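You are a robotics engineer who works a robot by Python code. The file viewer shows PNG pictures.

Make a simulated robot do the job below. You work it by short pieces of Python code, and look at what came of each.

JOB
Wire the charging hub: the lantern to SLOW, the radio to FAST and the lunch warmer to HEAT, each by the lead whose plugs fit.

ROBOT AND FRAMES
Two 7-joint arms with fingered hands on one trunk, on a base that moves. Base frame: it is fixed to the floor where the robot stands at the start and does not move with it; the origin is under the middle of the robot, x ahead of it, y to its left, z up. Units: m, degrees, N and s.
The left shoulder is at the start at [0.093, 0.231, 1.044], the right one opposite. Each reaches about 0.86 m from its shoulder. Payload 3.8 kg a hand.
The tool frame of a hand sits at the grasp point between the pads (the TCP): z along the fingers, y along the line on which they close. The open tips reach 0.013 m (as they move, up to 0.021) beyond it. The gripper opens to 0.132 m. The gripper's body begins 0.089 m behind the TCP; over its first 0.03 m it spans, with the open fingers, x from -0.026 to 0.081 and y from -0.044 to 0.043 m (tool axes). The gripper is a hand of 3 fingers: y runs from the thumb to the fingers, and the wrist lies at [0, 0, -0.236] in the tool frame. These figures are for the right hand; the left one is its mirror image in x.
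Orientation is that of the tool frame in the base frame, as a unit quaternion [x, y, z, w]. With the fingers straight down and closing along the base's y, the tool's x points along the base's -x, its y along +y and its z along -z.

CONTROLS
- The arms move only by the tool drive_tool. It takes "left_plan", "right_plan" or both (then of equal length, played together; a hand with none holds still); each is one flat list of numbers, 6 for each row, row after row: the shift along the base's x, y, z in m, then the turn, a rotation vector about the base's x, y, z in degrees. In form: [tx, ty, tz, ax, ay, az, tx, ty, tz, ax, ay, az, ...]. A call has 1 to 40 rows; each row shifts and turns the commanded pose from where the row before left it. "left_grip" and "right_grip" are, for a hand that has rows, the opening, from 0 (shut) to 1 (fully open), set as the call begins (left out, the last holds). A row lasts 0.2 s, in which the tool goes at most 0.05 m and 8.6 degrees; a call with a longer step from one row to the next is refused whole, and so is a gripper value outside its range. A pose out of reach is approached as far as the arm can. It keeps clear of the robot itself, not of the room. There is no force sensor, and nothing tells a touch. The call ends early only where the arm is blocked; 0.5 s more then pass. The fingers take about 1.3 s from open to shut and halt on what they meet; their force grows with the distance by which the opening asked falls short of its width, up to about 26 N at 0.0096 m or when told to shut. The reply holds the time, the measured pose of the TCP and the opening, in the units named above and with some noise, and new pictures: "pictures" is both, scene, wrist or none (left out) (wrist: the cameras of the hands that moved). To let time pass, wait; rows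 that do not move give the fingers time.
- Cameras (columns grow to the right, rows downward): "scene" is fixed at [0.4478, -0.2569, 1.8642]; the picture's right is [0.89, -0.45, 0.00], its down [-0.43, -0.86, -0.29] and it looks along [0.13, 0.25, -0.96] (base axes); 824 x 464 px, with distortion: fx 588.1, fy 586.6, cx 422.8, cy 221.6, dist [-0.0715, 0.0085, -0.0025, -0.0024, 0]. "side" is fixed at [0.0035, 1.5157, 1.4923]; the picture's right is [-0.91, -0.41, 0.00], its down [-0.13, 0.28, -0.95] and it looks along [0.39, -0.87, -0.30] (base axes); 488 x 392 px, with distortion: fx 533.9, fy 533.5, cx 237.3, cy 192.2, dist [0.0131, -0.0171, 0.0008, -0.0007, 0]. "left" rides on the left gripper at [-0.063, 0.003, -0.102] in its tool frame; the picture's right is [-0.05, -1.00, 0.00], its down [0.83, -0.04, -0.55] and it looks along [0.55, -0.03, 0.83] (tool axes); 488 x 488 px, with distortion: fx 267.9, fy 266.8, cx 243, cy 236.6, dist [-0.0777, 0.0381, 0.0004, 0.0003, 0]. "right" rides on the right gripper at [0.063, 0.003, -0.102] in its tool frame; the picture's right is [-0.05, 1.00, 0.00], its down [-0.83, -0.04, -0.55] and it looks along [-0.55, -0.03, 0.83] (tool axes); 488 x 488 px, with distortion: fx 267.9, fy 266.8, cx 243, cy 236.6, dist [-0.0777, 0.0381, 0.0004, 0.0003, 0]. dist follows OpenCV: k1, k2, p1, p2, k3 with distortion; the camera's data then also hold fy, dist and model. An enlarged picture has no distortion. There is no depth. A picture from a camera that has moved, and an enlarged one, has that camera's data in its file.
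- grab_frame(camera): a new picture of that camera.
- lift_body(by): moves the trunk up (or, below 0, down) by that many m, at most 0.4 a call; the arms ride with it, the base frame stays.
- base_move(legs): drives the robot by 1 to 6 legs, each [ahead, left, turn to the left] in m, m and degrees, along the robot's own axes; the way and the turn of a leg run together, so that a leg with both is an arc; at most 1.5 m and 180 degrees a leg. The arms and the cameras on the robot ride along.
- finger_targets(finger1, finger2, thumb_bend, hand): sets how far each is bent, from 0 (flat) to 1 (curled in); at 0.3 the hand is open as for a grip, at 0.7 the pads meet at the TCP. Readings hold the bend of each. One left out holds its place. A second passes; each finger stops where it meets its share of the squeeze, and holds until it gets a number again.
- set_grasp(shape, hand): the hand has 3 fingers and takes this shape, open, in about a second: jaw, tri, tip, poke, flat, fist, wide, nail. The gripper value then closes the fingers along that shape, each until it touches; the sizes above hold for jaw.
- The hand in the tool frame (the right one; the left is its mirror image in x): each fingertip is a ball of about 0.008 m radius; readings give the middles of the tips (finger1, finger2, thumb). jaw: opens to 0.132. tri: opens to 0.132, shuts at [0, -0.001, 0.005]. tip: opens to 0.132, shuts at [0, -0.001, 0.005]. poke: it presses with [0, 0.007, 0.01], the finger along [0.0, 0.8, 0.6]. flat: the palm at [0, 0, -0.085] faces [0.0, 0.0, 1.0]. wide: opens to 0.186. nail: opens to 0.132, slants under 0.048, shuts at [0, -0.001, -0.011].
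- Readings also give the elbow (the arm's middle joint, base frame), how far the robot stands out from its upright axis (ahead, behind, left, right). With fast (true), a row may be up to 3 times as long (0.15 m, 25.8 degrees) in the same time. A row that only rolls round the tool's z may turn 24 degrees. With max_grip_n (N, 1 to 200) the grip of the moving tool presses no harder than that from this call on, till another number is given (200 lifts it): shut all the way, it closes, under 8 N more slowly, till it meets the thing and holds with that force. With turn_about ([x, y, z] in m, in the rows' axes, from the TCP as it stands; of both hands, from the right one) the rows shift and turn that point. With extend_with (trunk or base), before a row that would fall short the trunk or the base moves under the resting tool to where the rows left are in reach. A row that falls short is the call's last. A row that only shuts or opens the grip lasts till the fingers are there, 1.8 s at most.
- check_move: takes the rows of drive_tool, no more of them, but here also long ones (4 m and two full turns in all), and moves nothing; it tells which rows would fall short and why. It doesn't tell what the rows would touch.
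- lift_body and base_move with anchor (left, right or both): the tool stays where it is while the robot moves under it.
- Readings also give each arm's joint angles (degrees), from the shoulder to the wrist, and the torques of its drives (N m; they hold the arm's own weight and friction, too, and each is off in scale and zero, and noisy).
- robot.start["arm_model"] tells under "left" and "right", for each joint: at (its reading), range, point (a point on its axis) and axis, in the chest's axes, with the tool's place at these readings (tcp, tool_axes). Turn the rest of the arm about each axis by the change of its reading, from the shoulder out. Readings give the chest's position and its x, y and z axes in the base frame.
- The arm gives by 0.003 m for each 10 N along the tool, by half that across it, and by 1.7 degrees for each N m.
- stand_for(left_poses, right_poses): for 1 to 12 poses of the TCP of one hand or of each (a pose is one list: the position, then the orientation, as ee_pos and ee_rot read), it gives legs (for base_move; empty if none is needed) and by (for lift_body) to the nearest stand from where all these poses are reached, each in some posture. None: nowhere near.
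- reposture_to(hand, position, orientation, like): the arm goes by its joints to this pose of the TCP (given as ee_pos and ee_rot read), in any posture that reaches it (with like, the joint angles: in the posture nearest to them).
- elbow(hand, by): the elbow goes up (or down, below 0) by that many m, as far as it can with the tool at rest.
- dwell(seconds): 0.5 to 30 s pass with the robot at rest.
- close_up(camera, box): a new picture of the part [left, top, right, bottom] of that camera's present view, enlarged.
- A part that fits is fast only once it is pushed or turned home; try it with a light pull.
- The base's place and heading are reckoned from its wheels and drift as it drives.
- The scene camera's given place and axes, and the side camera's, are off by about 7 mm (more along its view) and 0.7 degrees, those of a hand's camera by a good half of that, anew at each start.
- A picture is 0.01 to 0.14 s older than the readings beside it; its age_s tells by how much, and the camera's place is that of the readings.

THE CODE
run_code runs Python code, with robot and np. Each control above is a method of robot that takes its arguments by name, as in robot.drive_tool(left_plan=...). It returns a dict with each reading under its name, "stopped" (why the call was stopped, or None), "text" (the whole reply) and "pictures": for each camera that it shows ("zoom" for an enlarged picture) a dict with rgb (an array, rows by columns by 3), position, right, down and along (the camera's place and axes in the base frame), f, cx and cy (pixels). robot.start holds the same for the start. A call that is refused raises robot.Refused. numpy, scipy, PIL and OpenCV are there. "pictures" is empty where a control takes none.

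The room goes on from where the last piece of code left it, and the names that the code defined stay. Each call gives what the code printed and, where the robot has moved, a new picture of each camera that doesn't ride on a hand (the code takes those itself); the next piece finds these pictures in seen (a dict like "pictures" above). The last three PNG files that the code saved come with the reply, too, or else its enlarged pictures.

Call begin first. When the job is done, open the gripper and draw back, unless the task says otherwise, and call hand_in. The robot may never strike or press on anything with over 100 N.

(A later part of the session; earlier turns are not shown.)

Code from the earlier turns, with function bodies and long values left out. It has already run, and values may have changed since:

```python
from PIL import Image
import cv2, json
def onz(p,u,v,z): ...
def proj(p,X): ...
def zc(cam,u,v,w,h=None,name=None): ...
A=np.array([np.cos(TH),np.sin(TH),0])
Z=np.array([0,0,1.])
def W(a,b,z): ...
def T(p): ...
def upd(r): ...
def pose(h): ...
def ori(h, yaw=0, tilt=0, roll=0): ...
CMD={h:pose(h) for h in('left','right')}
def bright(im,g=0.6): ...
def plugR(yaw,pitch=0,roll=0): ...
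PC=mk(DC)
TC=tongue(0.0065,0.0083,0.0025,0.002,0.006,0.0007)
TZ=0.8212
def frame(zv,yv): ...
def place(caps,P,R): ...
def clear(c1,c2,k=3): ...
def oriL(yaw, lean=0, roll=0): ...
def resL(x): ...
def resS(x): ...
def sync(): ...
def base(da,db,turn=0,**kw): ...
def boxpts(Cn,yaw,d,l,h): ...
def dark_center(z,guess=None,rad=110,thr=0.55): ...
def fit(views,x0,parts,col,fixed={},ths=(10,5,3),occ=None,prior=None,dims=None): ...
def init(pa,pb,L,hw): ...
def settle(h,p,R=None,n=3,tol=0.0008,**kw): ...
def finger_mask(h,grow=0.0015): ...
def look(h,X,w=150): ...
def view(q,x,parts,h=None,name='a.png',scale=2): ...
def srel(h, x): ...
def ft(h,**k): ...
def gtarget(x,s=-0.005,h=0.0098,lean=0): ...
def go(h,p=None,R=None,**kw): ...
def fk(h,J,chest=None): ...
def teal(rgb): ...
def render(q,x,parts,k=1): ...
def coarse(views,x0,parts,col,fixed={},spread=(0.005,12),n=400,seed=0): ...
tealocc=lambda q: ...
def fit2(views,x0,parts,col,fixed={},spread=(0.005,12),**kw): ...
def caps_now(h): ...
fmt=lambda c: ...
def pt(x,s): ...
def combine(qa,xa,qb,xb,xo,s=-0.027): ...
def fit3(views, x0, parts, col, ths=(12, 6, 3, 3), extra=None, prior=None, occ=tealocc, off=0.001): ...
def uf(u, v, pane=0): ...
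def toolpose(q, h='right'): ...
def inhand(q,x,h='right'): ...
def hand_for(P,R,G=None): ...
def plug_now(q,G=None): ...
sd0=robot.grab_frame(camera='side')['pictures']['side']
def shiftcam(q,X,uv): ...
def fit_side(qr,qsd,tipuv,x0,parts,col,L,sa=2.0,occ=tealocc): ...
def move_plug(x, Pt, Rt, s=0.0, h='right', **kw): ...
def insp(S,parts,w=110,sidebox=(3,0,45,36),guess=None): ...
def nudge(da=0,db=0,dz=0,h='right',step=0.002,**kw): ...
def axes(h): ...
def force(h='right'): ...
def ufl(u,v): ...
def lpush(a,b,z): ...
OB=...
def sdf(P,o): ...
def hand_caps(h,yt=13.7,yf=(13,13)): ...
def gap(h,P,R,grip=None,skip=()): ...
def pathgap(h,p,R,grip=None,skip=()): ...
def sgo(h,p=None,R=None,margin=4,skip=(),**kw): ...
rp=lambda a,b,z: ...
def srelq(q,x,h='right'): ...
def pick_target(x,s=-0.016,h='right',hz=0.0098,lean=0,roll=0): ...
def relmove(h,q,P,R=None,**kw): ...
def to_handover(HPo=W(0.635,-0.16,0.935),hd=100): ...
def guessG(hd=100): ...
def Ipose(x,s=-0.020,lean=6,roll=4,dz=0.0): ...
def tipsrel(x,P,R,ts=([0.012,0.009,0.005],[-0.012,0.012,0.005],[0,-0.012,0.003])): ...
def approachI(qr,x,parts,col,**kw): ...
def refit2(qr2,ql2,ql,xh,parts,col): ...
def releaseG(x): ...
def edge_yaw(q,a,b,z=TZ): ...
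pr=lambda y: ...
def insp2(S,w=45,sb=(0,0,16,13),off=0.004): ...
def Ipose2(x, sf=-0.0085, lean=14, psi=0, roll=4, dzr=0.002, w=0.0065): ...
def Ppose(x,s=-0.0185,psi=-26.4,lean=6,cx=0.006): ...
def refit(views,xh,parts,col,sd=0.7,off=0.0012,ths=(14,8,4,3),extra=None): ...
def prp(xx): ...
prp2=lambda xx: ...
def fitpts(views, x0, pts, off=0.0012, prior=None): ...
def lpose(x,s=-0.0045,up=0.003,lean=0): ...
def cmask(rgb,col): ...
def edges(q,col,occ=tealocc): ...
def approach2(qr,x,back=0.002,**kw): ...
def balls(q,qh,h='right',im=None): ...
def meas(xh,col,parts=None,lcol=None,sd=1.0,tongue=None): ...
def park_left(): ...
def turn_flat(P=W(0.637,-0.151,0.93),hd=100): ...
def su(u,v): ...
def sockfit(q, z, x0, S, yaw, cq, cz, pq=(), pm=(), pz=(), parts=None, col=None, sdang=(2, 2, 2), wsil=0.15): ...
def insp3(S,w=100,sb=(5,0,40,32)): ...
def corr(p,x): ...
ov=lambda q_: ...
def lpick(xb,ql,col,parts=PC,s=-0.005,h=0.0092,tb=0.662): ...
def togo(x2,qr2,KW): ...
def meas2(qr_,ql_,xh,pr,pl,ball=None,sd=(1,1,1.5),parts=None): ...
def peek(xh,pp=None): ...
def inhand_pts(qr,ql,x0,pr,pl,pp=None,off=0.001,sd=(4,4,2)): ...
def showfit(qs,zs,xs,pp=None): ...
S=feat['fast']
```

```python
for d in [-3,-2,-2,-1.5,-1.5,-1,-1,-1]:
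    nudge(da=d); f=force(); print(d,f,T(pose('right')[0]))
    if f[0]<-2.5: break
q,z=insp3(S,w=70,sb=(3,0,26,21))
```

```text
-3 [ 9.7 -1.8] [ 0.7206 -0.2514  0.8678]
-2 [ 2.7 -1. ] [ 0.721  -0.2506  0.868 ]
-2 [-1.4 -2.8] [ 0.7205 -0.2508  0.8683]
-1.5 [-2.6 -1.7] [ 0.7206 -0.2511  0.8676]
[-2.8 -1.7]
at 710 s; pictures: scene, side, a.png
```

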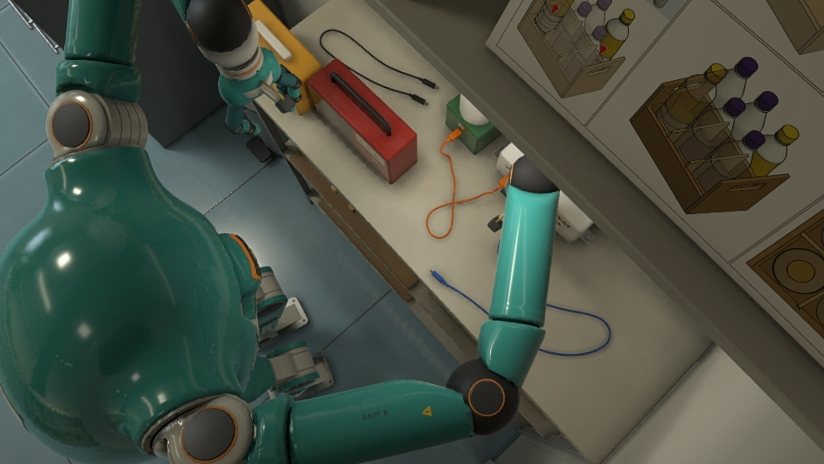

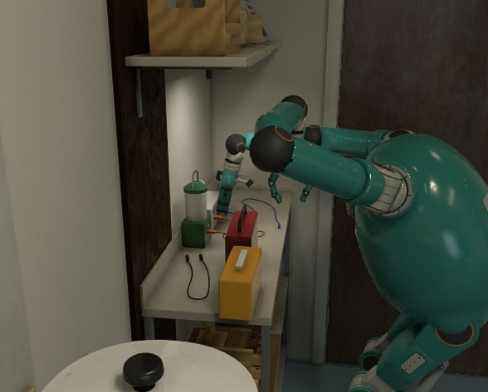

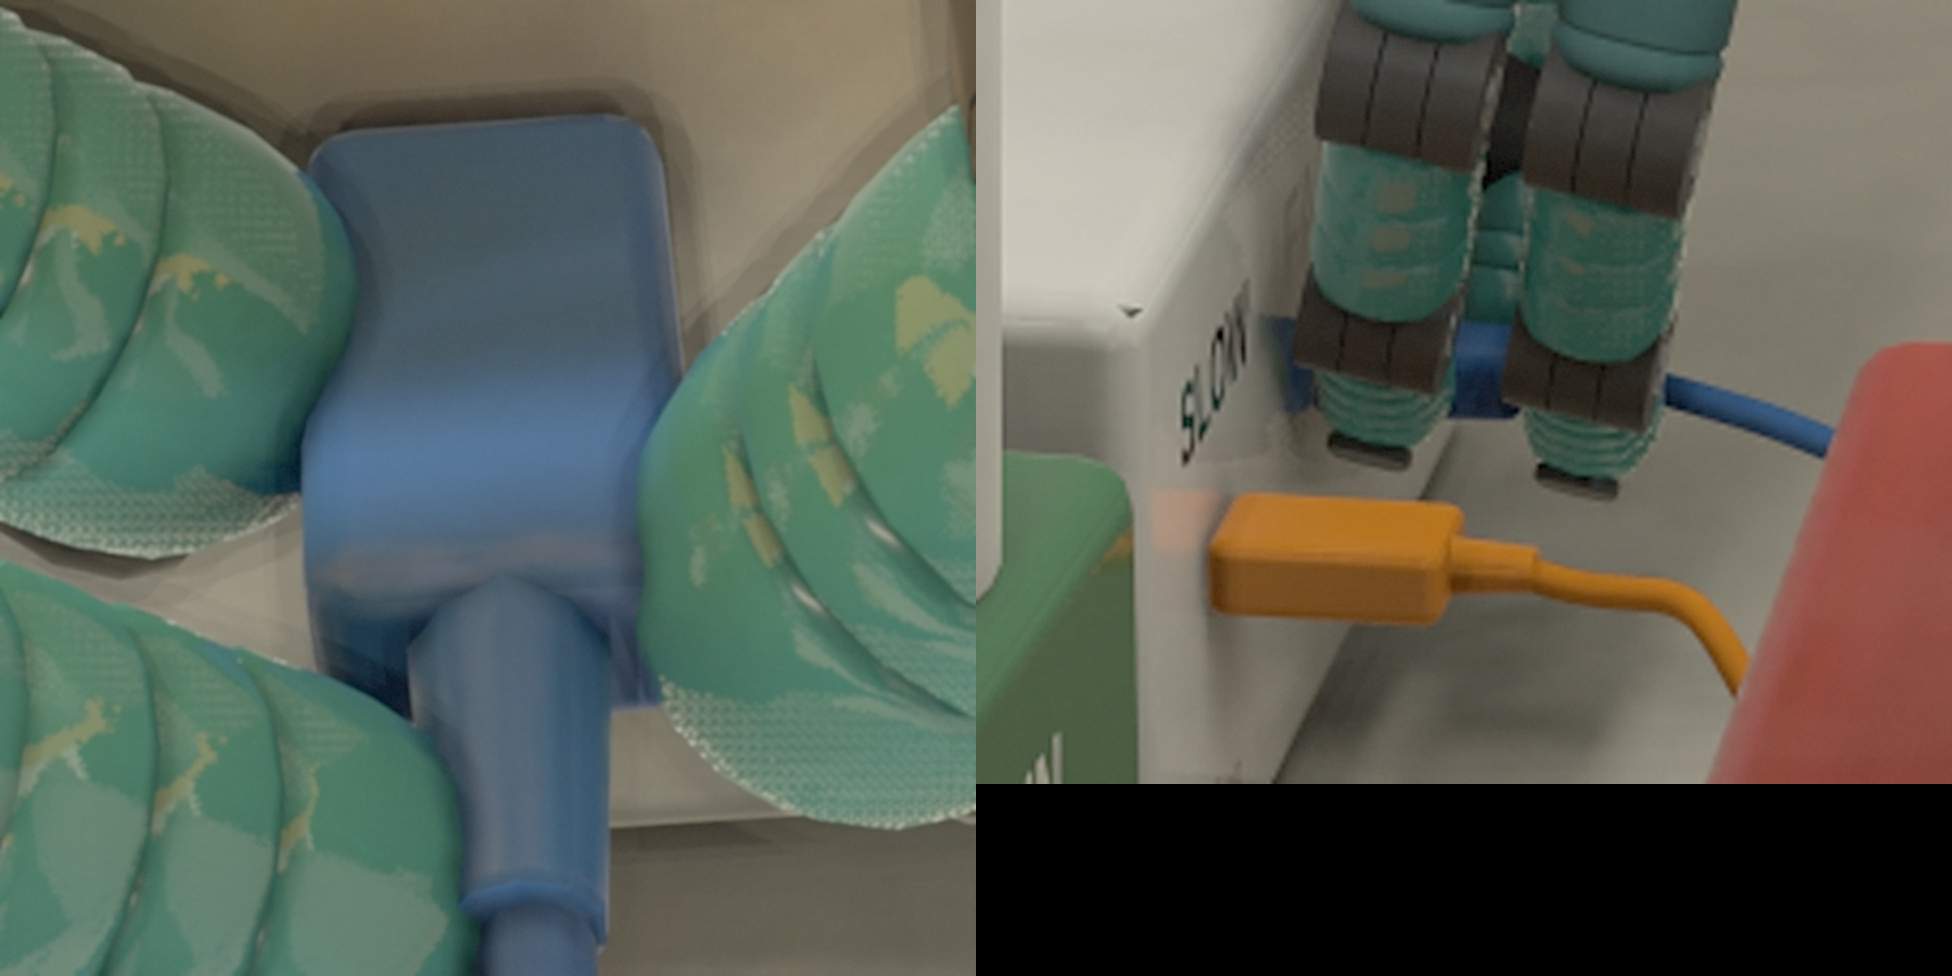

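```python
nudge(da=1.5); print(force())
go('right',grip=0.16); print(force())
nudge(da=-7,step=0.003)
q,z=insp3(S,w=100,sb=(3,0,26,21))
nudge(dz=35,da=-5,step=0.006)
print(T(pose('right')[0]))
im1=np.array(Image.open('a.png'))
u,v=proj(sd0,S); z=zc('side',u+3,v,26,21)
q=look('right',S-A*0.012,120)
im=view(q,None,None,name=None); zz=cv2.resize(bright(z['rgb']),None,fx=2,fy=2,interpolation=cv2.INTER_CUBIC)[:784]
Image.fromarray(np.hstack([im,np.vstack([zz,np.zeros((976-zz.shape[0],zz.shape[1],3),'uint8')])])).save('b.png')
```

```text
[-2.7 -1.7]
right T [ 0.7184 -0.2513  0.8684] err mm [ 1.2 -1.4  1.7] rot err [-0.3  0.5  0.4] open 0.0227 J [105.5, 44.3, -70.2, 74.9, 82.2, -82.1, -51.6] elbow [ 0.42  -0.417  1.094] stopped None
[ 0.3 -0.8]
[ 0.6 -0.7]
[ 0.7069 -0.2526  0.9022]
at 715 s; pictures: scene, side, a.png, b.png
```

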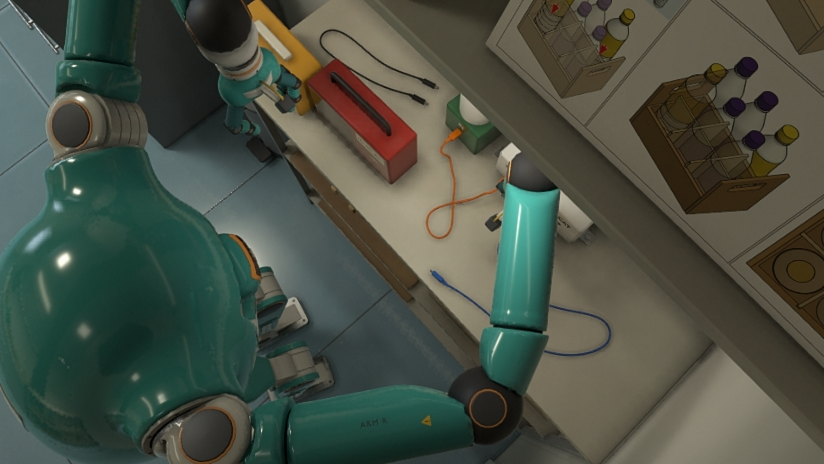

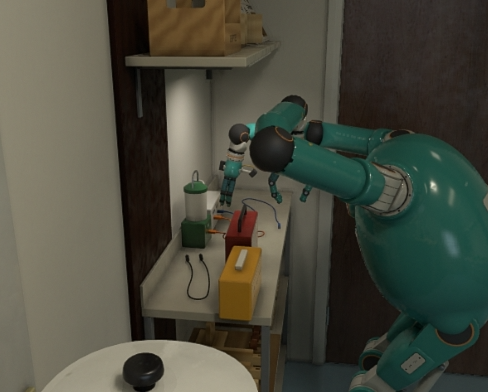

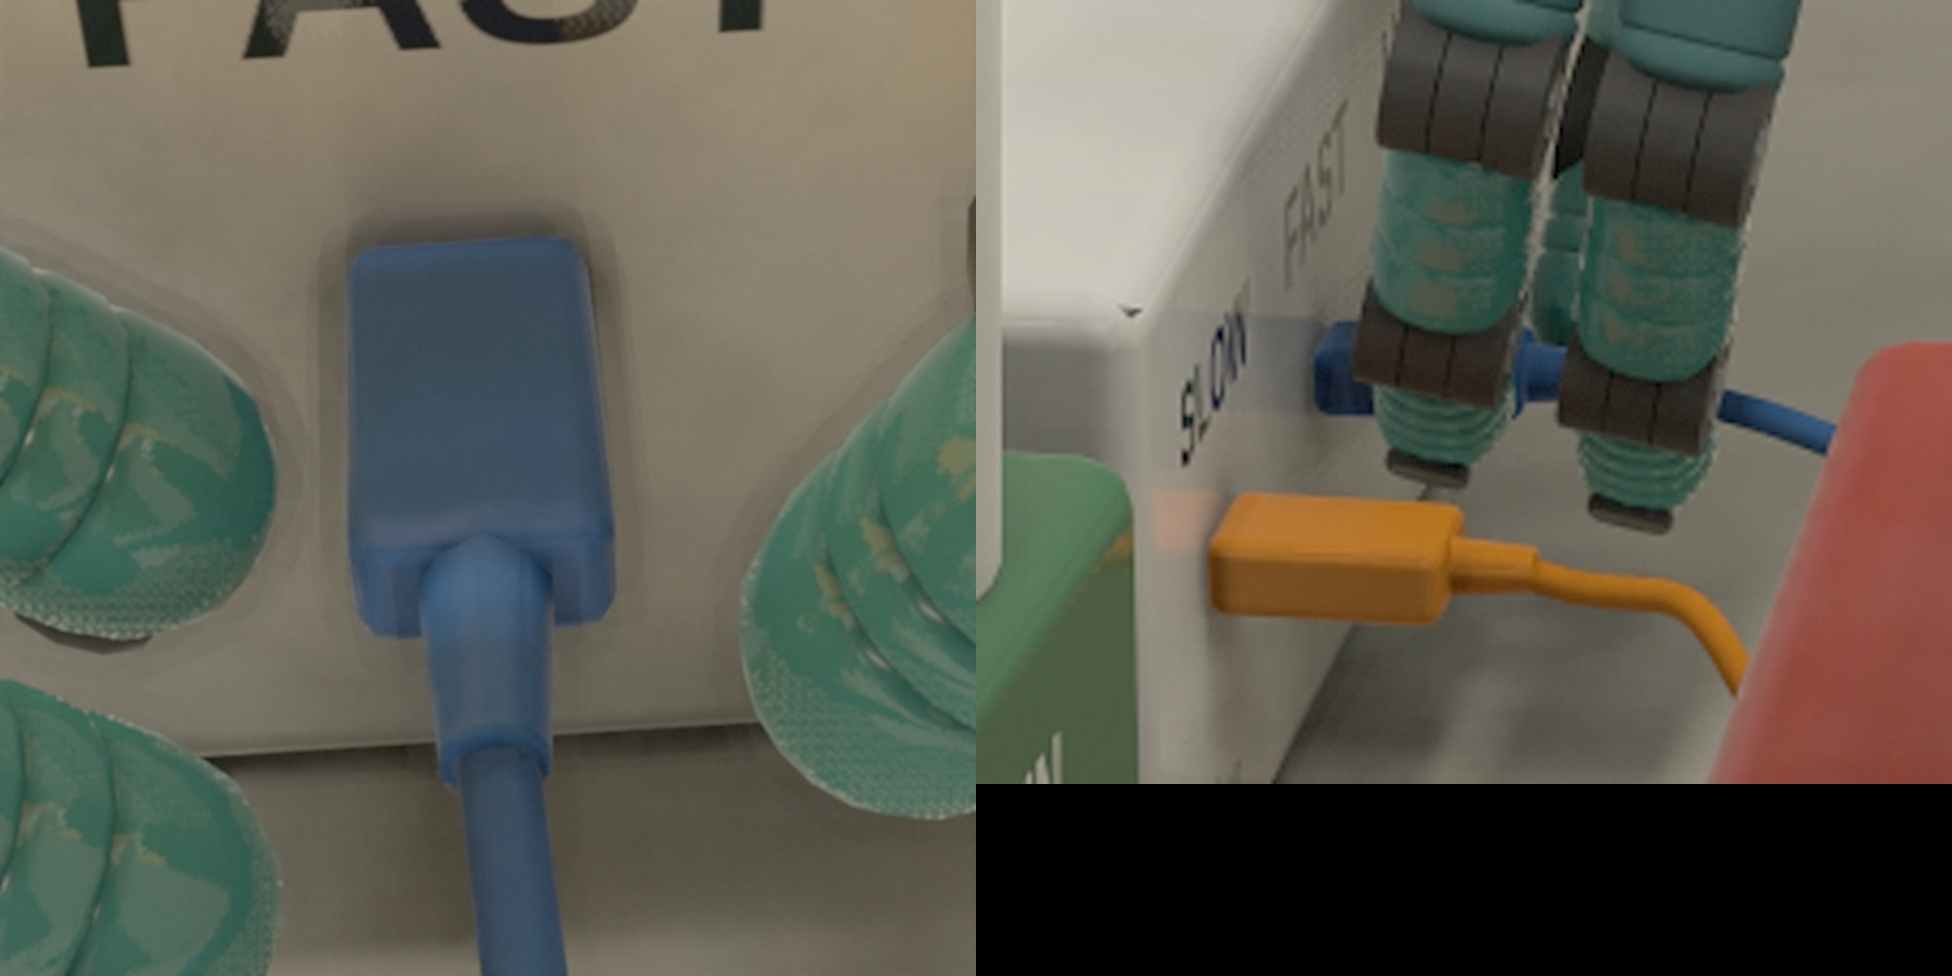

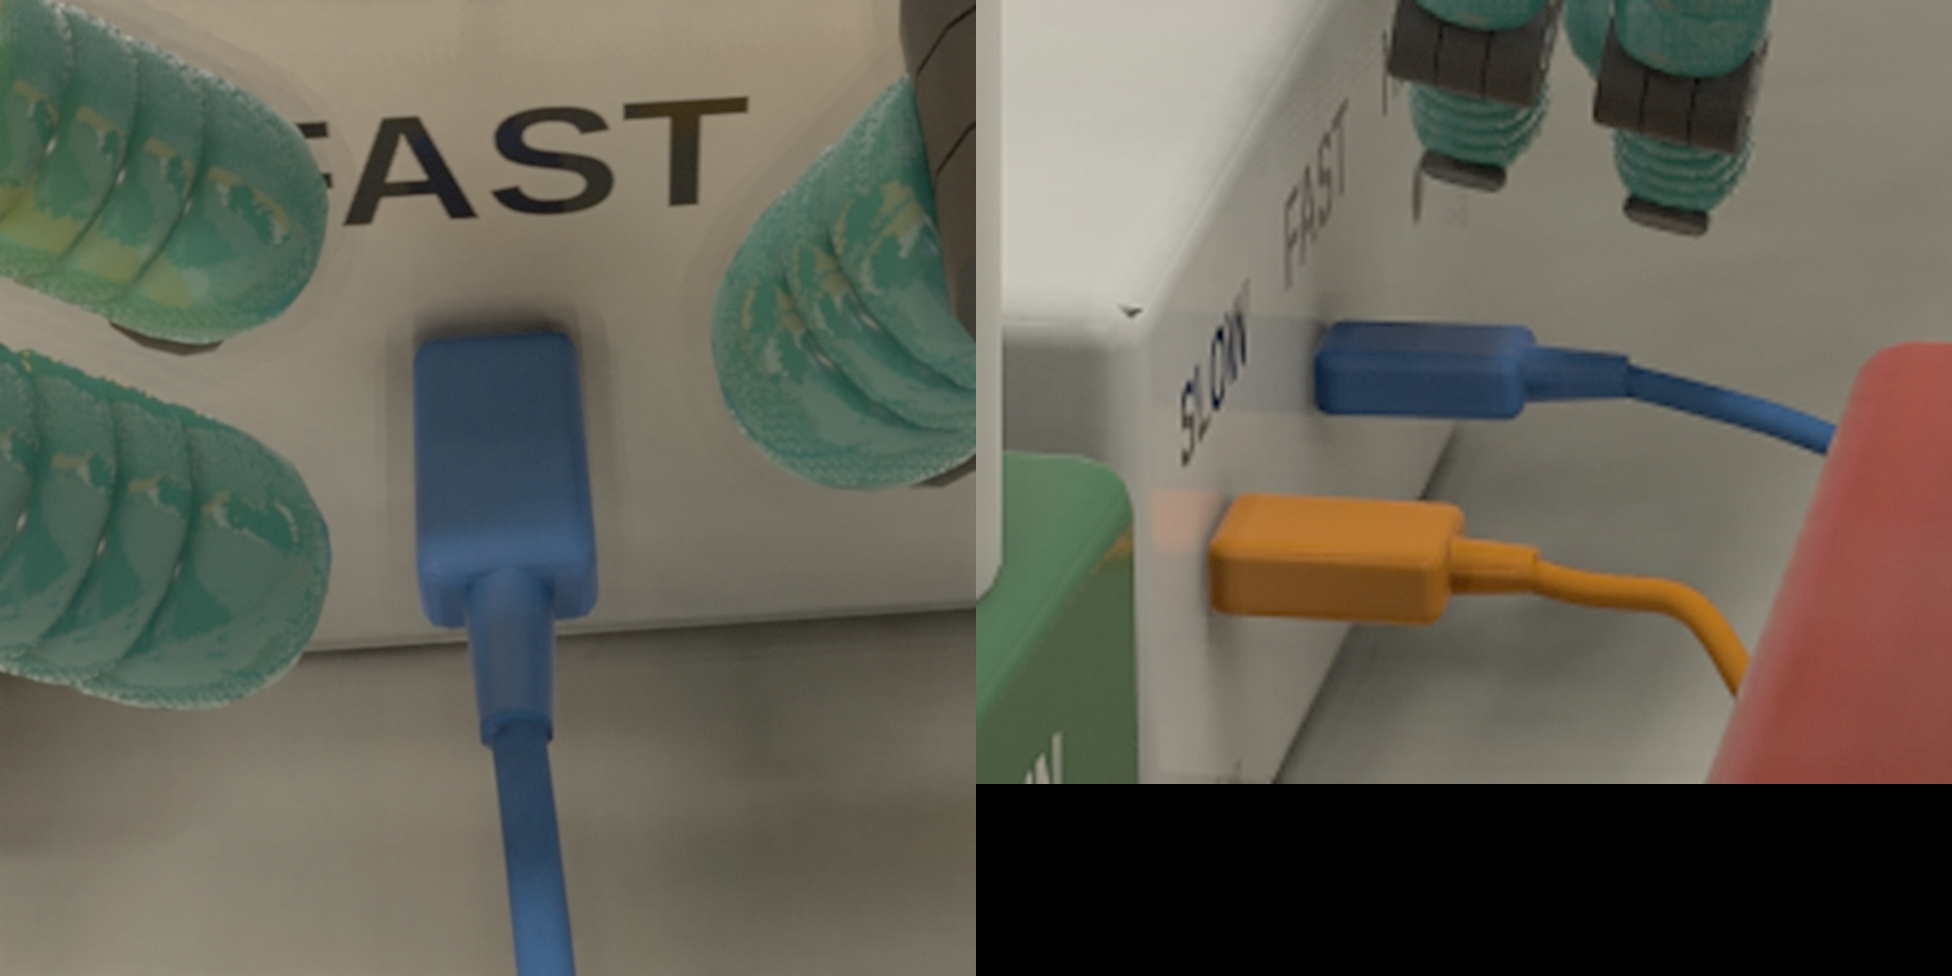

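```python
print(OB)
sgo('right',W(0.66,-0.27,0.95))
sgo('right',W(0.56,-0.40,0.97),ori('right',95,0))
z=zc('scene',480,240,200,130); Image.fromarray(z['rgb']).save('a.png')
```

```text
{'radio': ((0.604, 0.06), 0, (0.036, 0.106), (0.8212, 0.939)), 'rhandle': ((0.602, 0.06), 0, (0.008, 0.085), (0.939, 0.985)), 'lant': ((0.77, -0.064), 0, (0.0375, 0.0425), (0.8212, 0.897)), 'lglass': ((0.77, -0.064), 'cyl', 0.034, (0.897, 0.995)), 'lcap': ((0.77, -0.064), 'cyl', 0.038, (0.992, 1.02)), 'lhandle': ((0.77, -0.064), 0, (0.005, 0.03), (1.0, 1.062)), 'hub': ((0.775, -0.25), 0, (0.033, 0.1), (0.8212, 0.9)), 'warm': ((0.574, 0.274), 0, (0.039, 0.1), (0.8212, 0.935)), 'splash': ((0.82, -0.15), 0, (0.01, 0.51), (0.8212, 0.876)), 'wall': ((0.925, -0.15), 0, (0.1, 0.8), (0, 2)), 'table': ((0.66, -0.145), 0, (0.16, 0.5), (0.78, 0.8212)), 'shelf': ((0.7, -0.15), 0, (0.14, 0.52), (1.38, 1.42)), 'door': ((0.3, -0.745), 0, (0.7, 0.1), (0, 2)), 'plugA': ((0.722, -0.19), 0, (0.02, 0.0095), (0.8565, 0.8665)), 'plugL': ((0.716, -0.062), 0, (0.018, 0.007), (0.857, 0.866))}
right T [ 0.6607 -0.2706  0.9522] err mm [ 0.7 -0.6  2.2] rot err [-0.2  0.3  0.1] open 0.0228 J [108.8, 55.6, -64.6, 90.6, 87.7, -90.7, -46.0] elbow [ 0.389 -0.461  1.135] stopped None
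right T [ 0.5601 -0.4031  0.9693] err mm [ 0.1 -3.1 -0.7] rot err [-0.5 -0.1  0.2] open 0.0228 J [103.8, 76.1, -60.1, 97.5, 98.6, -100.9, -153.3] elbow [ 0.297 -0.532  1.144] stopped None
at 719 s; pictures: scene, side, a.png
```

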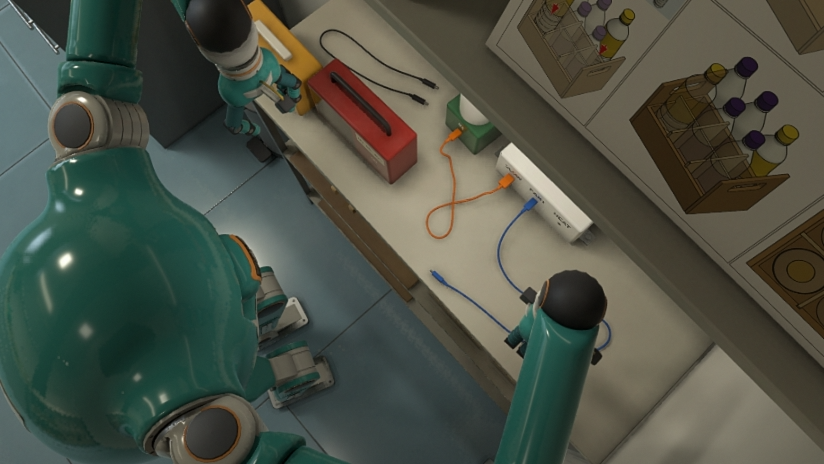

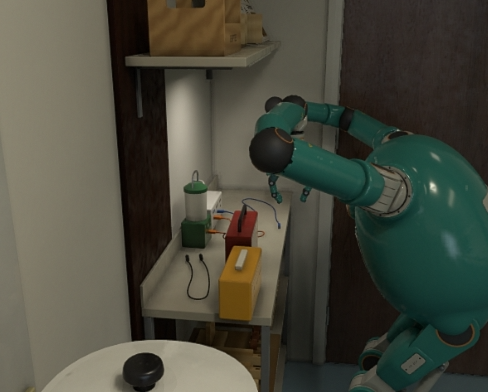

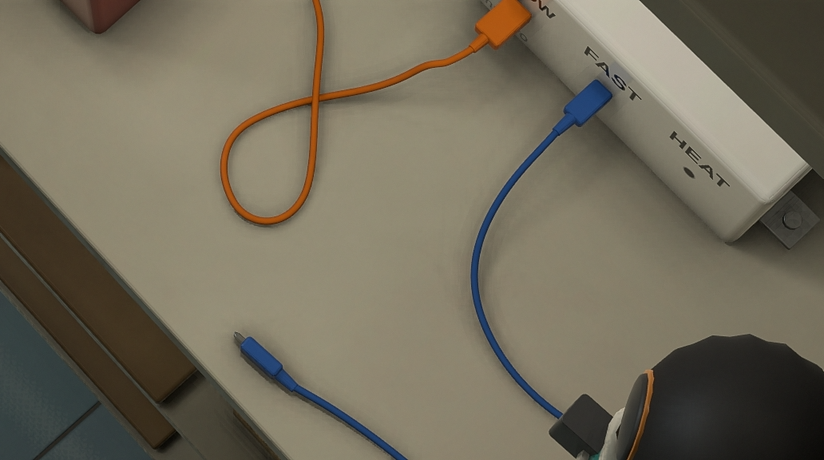

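```python
OB['plugF']=((0.724,-0.25),0,(0.018,0.007),(0.857,0.866))
p1=T(onz(z,243,340,TZ+0.008)); p2=T(onz(z,297,388,TZ+0.007)); print(p1,p2,np.degrees(np.arctan2(p1[1]-p2[1],p1[0]-p2[0])))
hd=np.degrees(np.arctan2(p1[1]-p2[1],p1[0]-p2[0]))
xb=np.array([p1[0],p1[1],TZ+0.0065,hd,0,90])
tgt,Rg=gtarget(xb,s=-0.005,h=0.0092); print(T(tgt))
sgo('left',W(0.50,-0.12,1.03),oriL(80),step=0.03)
sgo('left',tgt+Z*0.06,Rg,step=0.02,grip=0.35)
sgo('left',tgt+Z*0.035,Rg,step=0.01); upd(robot.dwell(seconds=0.5))
ql=look('left',pt(xb,-0.012),170)
xb=fit2([ql],xb,PC,'blue',fixed={2:TZ+0.0065,4:0}); print(xb)
view(ql,xb,PC)
```

```text
[ 0.5217 -0.2161  0.8292] [ 0.5257 -0.2527  0.8282] 96.16016667445302
[ 0.5195 -0.2264  0.8349]
left T [ 0.5002 -0.1196  1.0272] err mm [ 0.2  0.4 -2.8] rot err [-0.1  0.2  0.4] open 0.0466 J [132.8, 42.7, -74.2, 104.2, -66.1, 92.2, -82.6] elbow [0.562 0.169 1.242] stopped None
left T [ 0.5187 -0.2271  0.8978] err mm [-0.8 -0.7  2.9] rot err [0.2 0.1 0.2] open 0.0466 J [124.3, 22.0, -82.5, 84.1, -79.2, 83.7, -107.9] elbow [0.554 0.069 1.16 ] stopped None
left T [ 0.5179 -0.2275  0.8714] err mm [-1.6 -1.1  1.5] rot err [0.2 0.1 0.2] open 0.0466 J [122.1, 21.1, -84.0, 84.3, -81.3, 81.7, -107.4] elbow [0.557 0.064 1.148] stopped None
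fit [ 0.5229 -0.2218  0.8277 95.9847  0.     90.1652] n [330] rms 0.65
[ 0.5229 -0.2218  0.8277 95.9847  0.     90.1652]
at 726 s; pictures: scene, side, a.png
```

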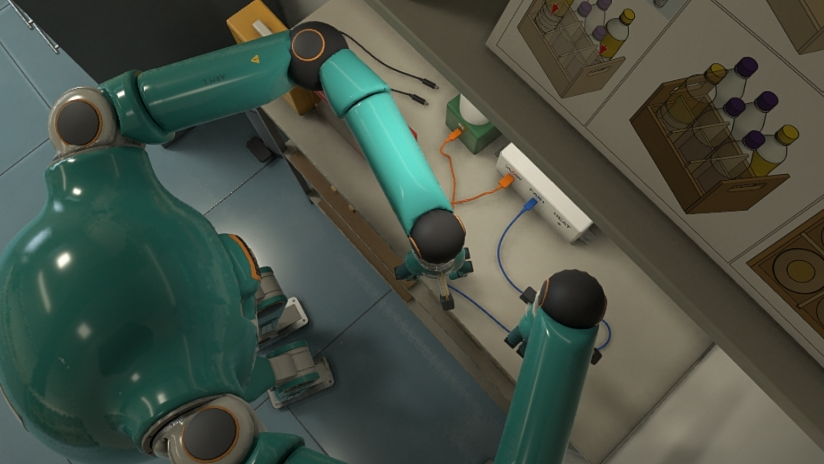

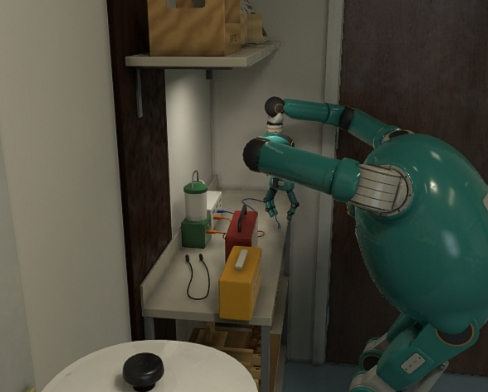

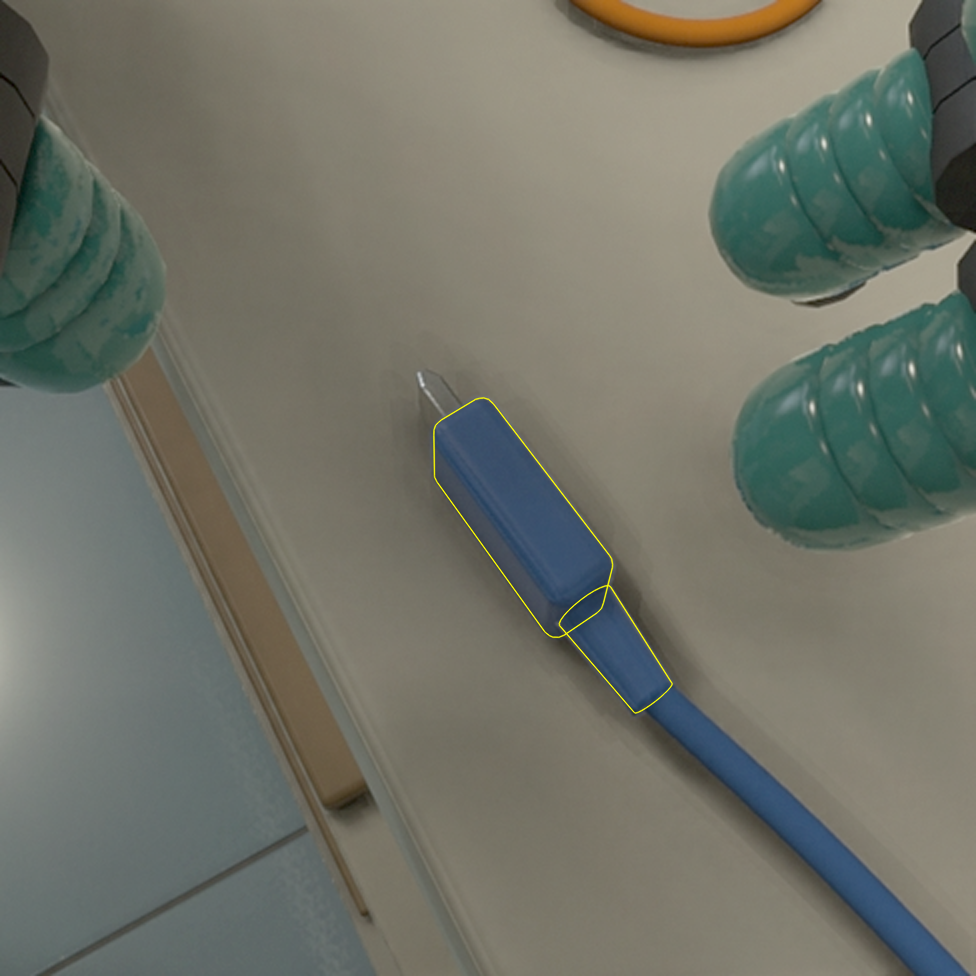

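```python
x3=lpick(xb,ql,'blue',tb=0.61); print(x3)
```

```text
left tips [[-0.0116, 0.0462, 0.0051], [0.0125, 0.0205, 0.0049], [-0.0006, -0.0239, 0.0044]] bend [0.47, 0.62, 0.61] 0.0557
fit [ 0.5213 -0.2226  0.8277 96.0511  0.     89.9018] n [443] rms 0.59
left T [ 0.5187 -0.2322  0.8357] err mm [-1.  -1.8  0.3] rot err [-0.   0.1 -0.2] open 0.0564 J [119.2, 19.0, -86.0, 82.3, -84.0, 79.0, -108.2] elbow [0.556 0.057 1.125] stopped None
fit [ 0.522  -0.2234  0.8277 96.2261  0.     90.0068] n [471] rms 0.68
[[-48.3, 2.2, 25.7], [-13.5, 2.4, 19.9], [3.0, 3.0, -23.3]]
left tips [[-0.0116, 0.0462, 0.0051], [0.0118, 0.0095, 0.0041], [-0.0004, -0.0083, 0.0026]] bend [0.47, 0.7, 0.7] 0.0402
fit [ 0.5219 -0.2251  0.8277 99.3055 -0.0283 96.8413] n [300] rms 0.87
[[-47.9, 5.1, 23.1], [-7.3, 4.2, 11.7], [-5.3, 3.3, -9.2]]
[ 0.5219 -0.2251  0.8277 99.3055 -0.0283 96.8413]
at 732 s; pictures: scene, side, a.png
```

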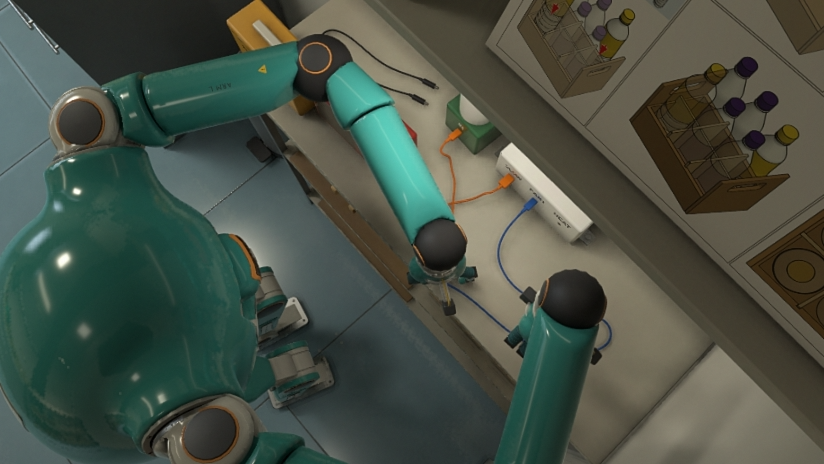

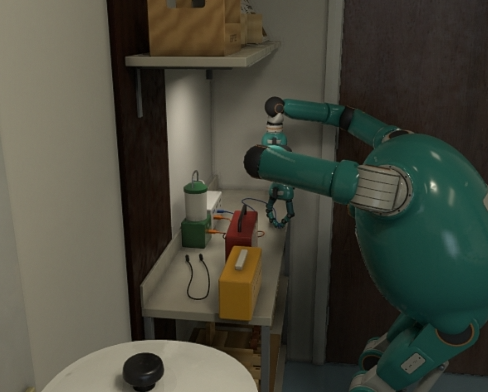

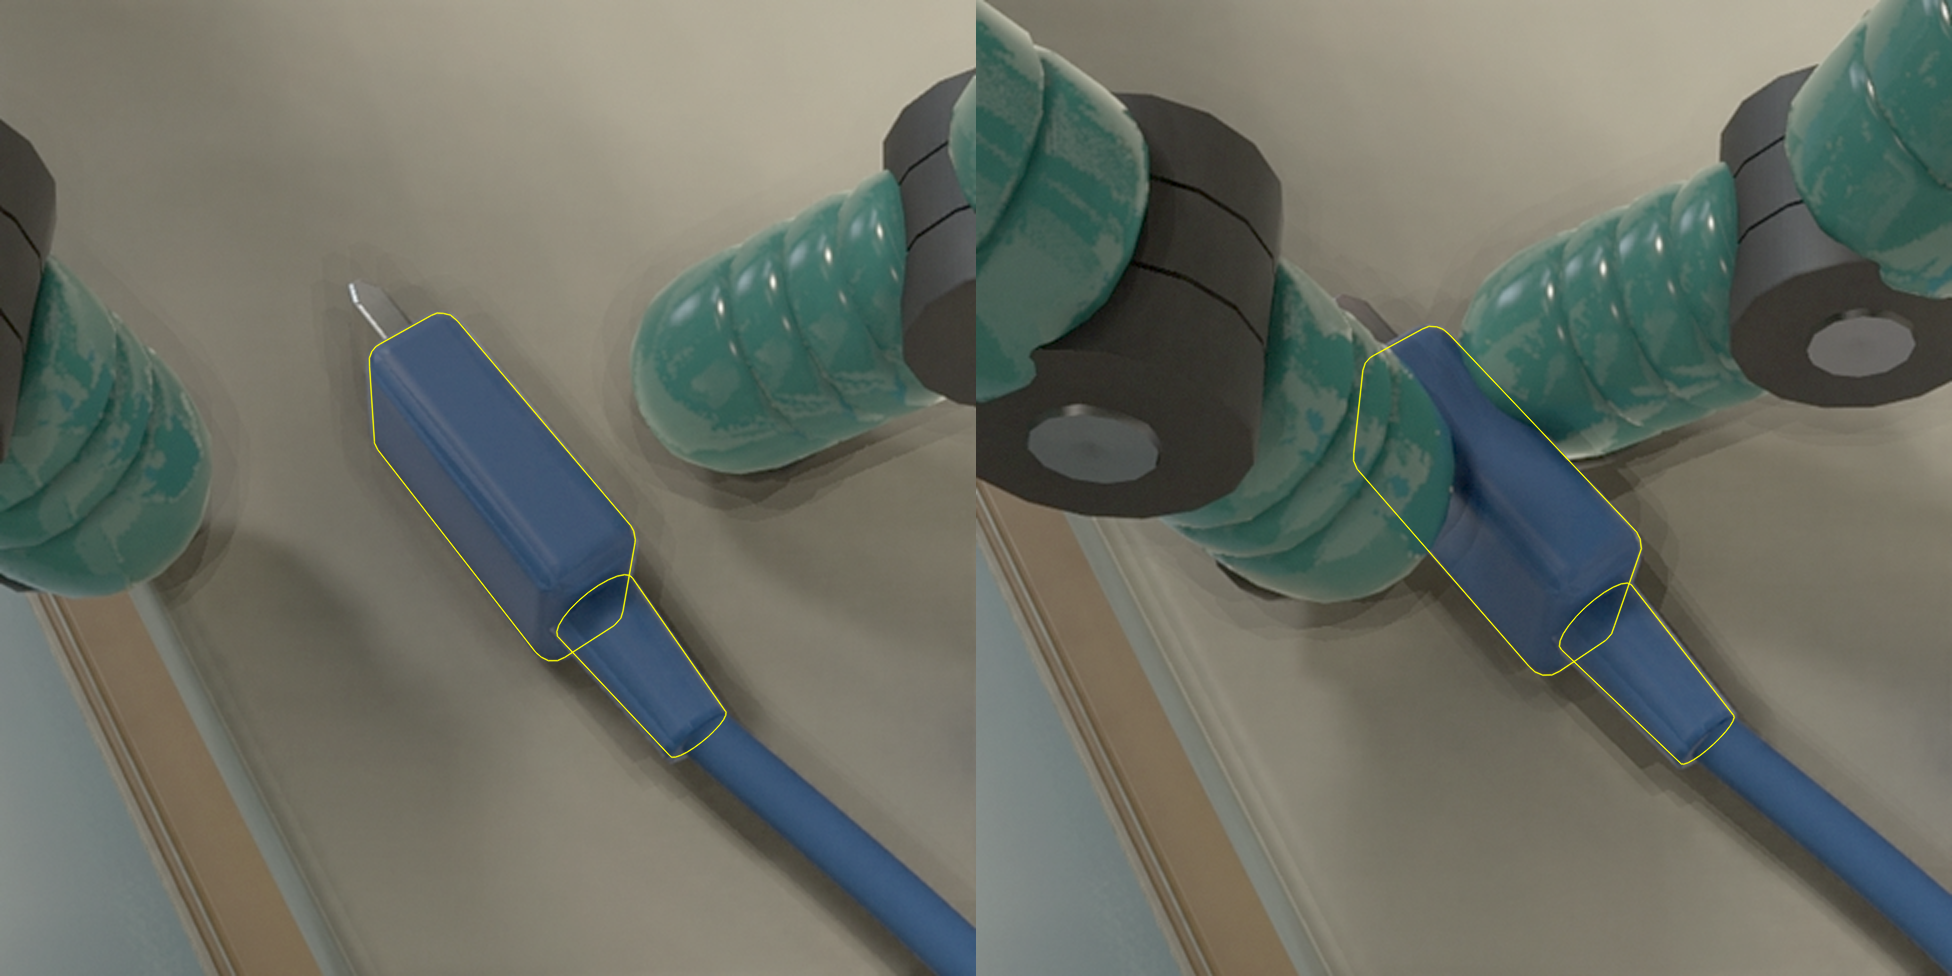

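```python
go('left',CMD['left'][0]+Z*0.03+A*0.008,step=0.006,quiet=True)
qq=look('left',pose('left')[0],140)
p_,R_=toolpose(qq,'left')
sgo('left',W(0.58,-0.20,0.92),step=0.012,quiet=True)
sgo('left',W(0.635,-0.16,0.935),oriL(63),step=0.012,quiet=True)
sgo('right',W(0.56,-0.36,0.96),quiet=True)
ql,qr=to_handover()
Pl,Rl=toolpose(ql,'left'); c=Pl+Rl@np.array([0.006,-0.0003,0.0045])
x0=np.r_[T(c+plugR(100)[:,0]*0.005-Z*0.003),102,0,92]; print(x0)
x=coarse([qr,ql],x0,PC,'blue',{},(0.003,8)); print(x)
Image.fromarray(np.hstack([view(ql,x,PC+[TC],name=None),view(qr,x,PC+[TC],name=None)])).save('a.png')
Image.fromarray(np.hstack([view(ql,None,None,name=None),view(qr,None,None,name=None)])).save('b.png')
```

```text
every row is in reach
right fingertips at the last pose, as now bent (base frame): [[0.633, -0.065, 0.911], [0.62, -0.045, 0.911], [0.625, -0.055, 0.95]]
right T [ 0.586  -0.2166  0.9302] err mm [ 1.  -1.6  0.2] rot err [-0.4 -0.2 -0.3] open 0.0316 J [38.5, 59.6, -40.4, 137.0, -29.4, -38.1, -101.9] elbow [ 0.173 -0.521  0.914] stopped None
[  0.6366  -0.1505   0.9271 102.       0.      92.    ]
[  0.6355  -0.1514   0.9306 106.0099   6.4605  93.1315]
at 744 s; pictures: scene, side, a.png, b.png
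```

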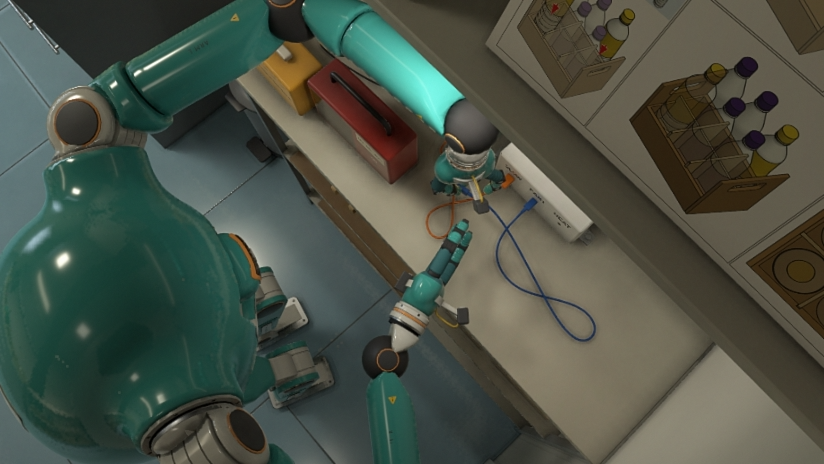

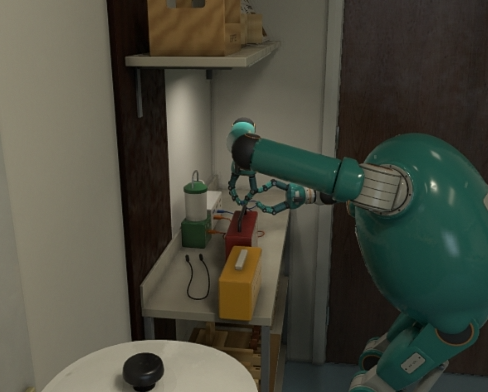

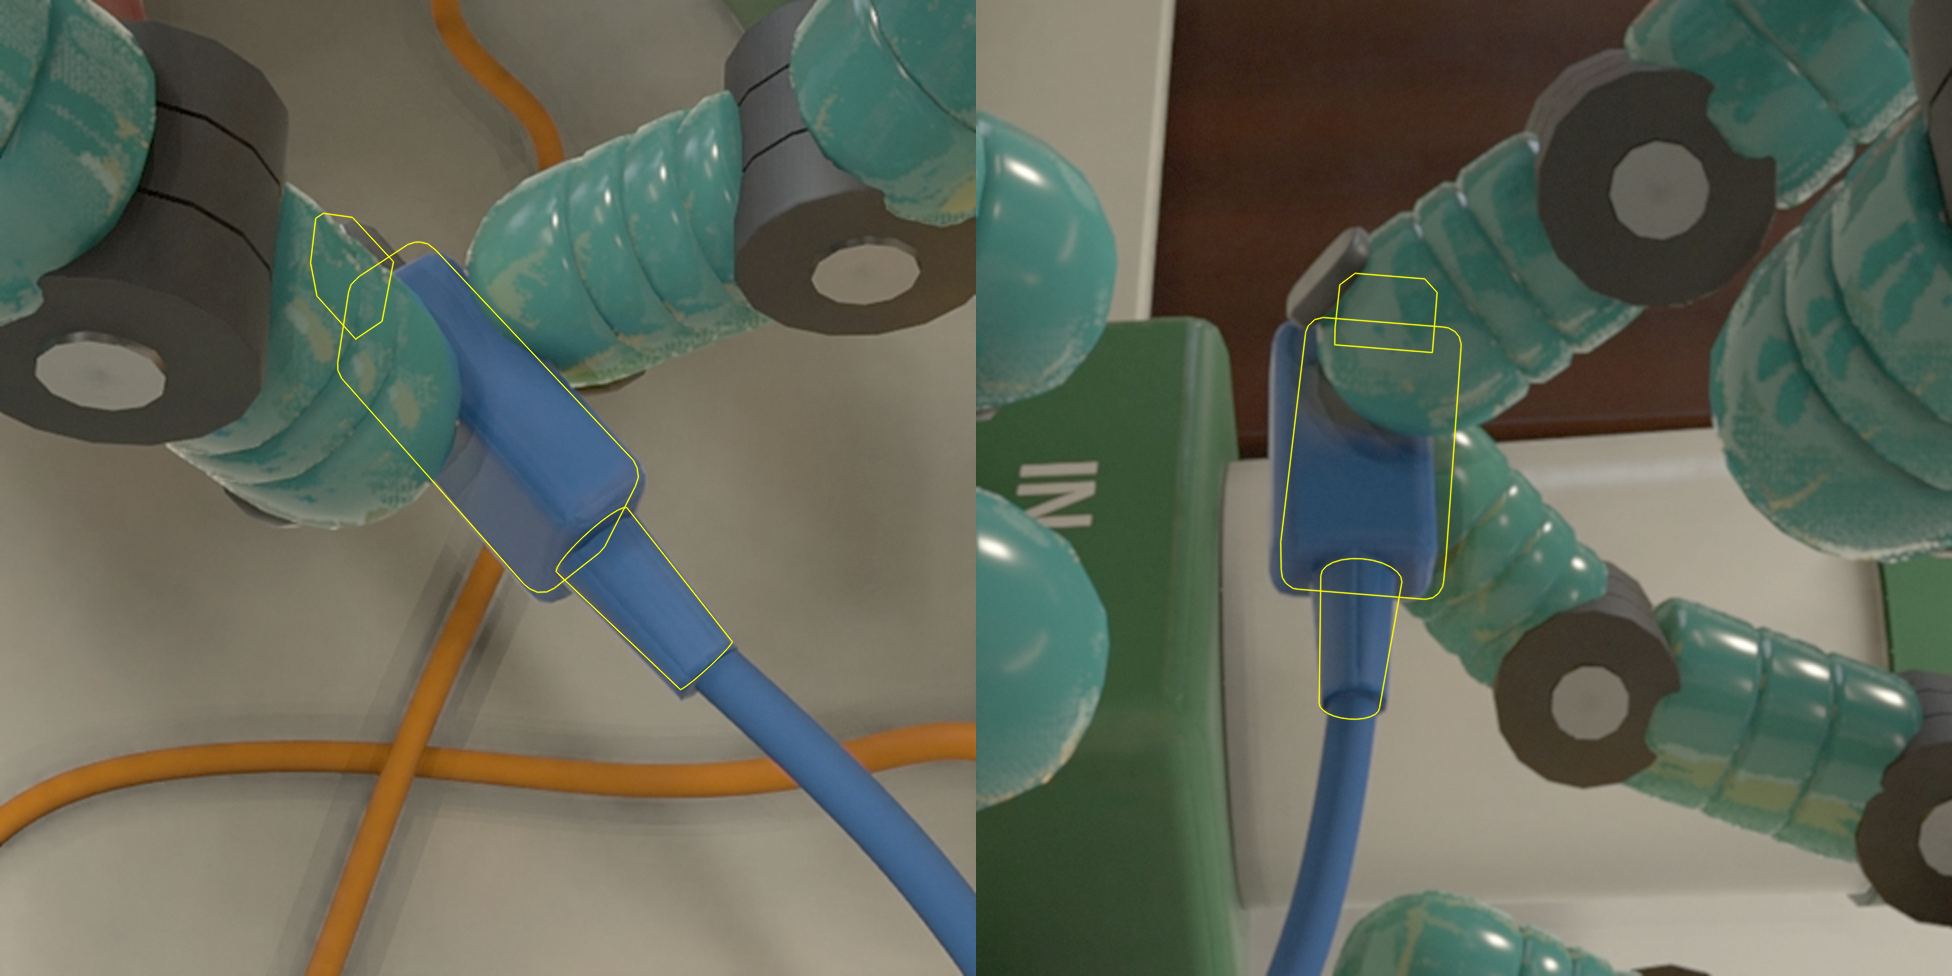

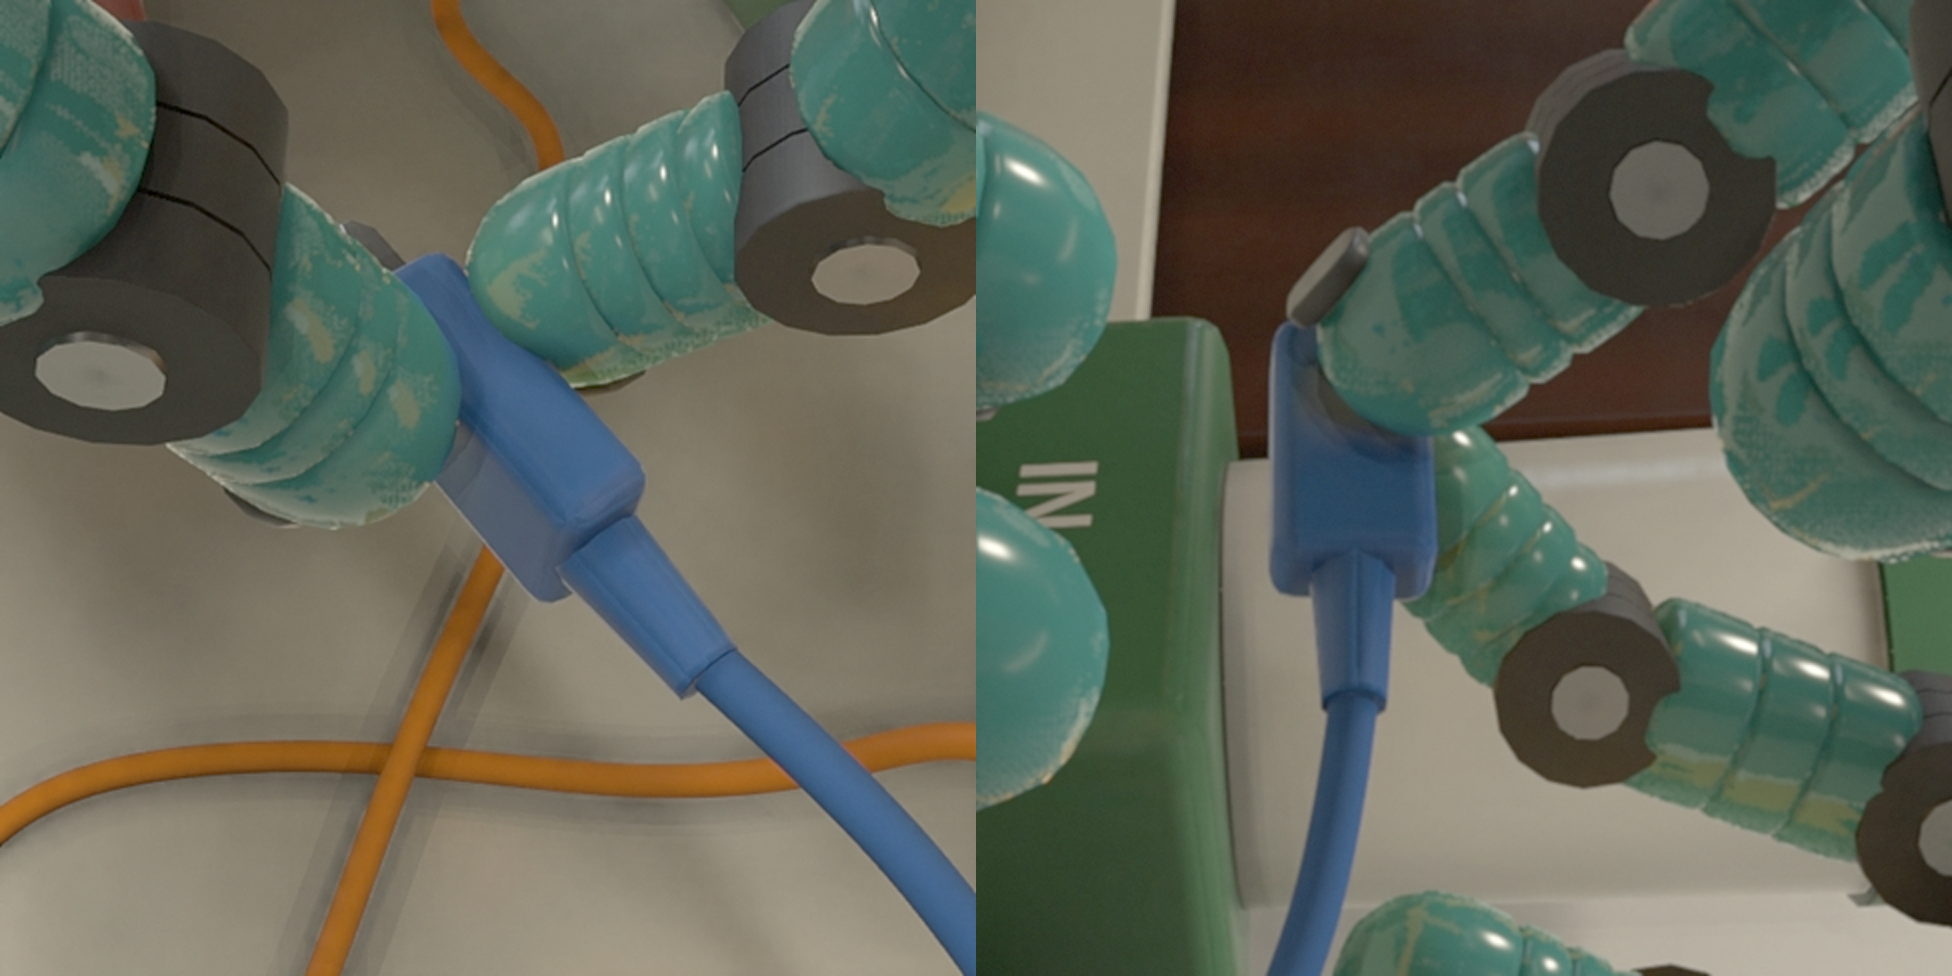

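```python
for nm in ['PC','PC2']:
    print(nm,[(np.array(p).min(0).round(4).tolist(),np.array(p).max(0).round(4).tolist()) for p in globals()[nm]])
print(np.array(TC).min(0),np.array(TC).max(0))
x,vv=fit3([qr,ql],x,PC,'blue',extra=[(0,(-0.034,0,0),uf(1354,706,1)),(1,(-0.034,0,0),uf(711,674)),(0,(-0.022,0,0),uf(1353,573,1))])
Image.fromarray(np.hstack([view(vv[1],x,PC+[TC],name=None),view(qr,x,PC+[TC],name=None)])).save('a.png')
```

```text
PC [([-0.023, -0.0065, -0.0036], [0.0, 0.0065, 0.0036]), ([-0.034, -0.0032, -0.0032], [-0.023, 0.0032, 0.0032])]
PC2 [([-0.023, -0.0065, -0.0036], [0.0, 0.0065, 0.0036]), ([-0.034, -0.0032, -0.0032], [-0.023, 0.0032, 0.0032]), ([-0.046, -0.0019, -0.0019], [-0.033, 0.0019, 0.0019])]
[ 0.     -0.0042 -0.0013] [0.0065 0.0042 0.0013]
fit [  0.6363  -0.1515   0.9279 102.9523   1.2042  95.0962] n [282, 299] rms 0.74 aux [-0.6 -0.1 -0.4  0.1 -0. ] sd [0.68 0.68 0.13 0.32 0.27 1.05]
at 744 s; pictures: a.png
```

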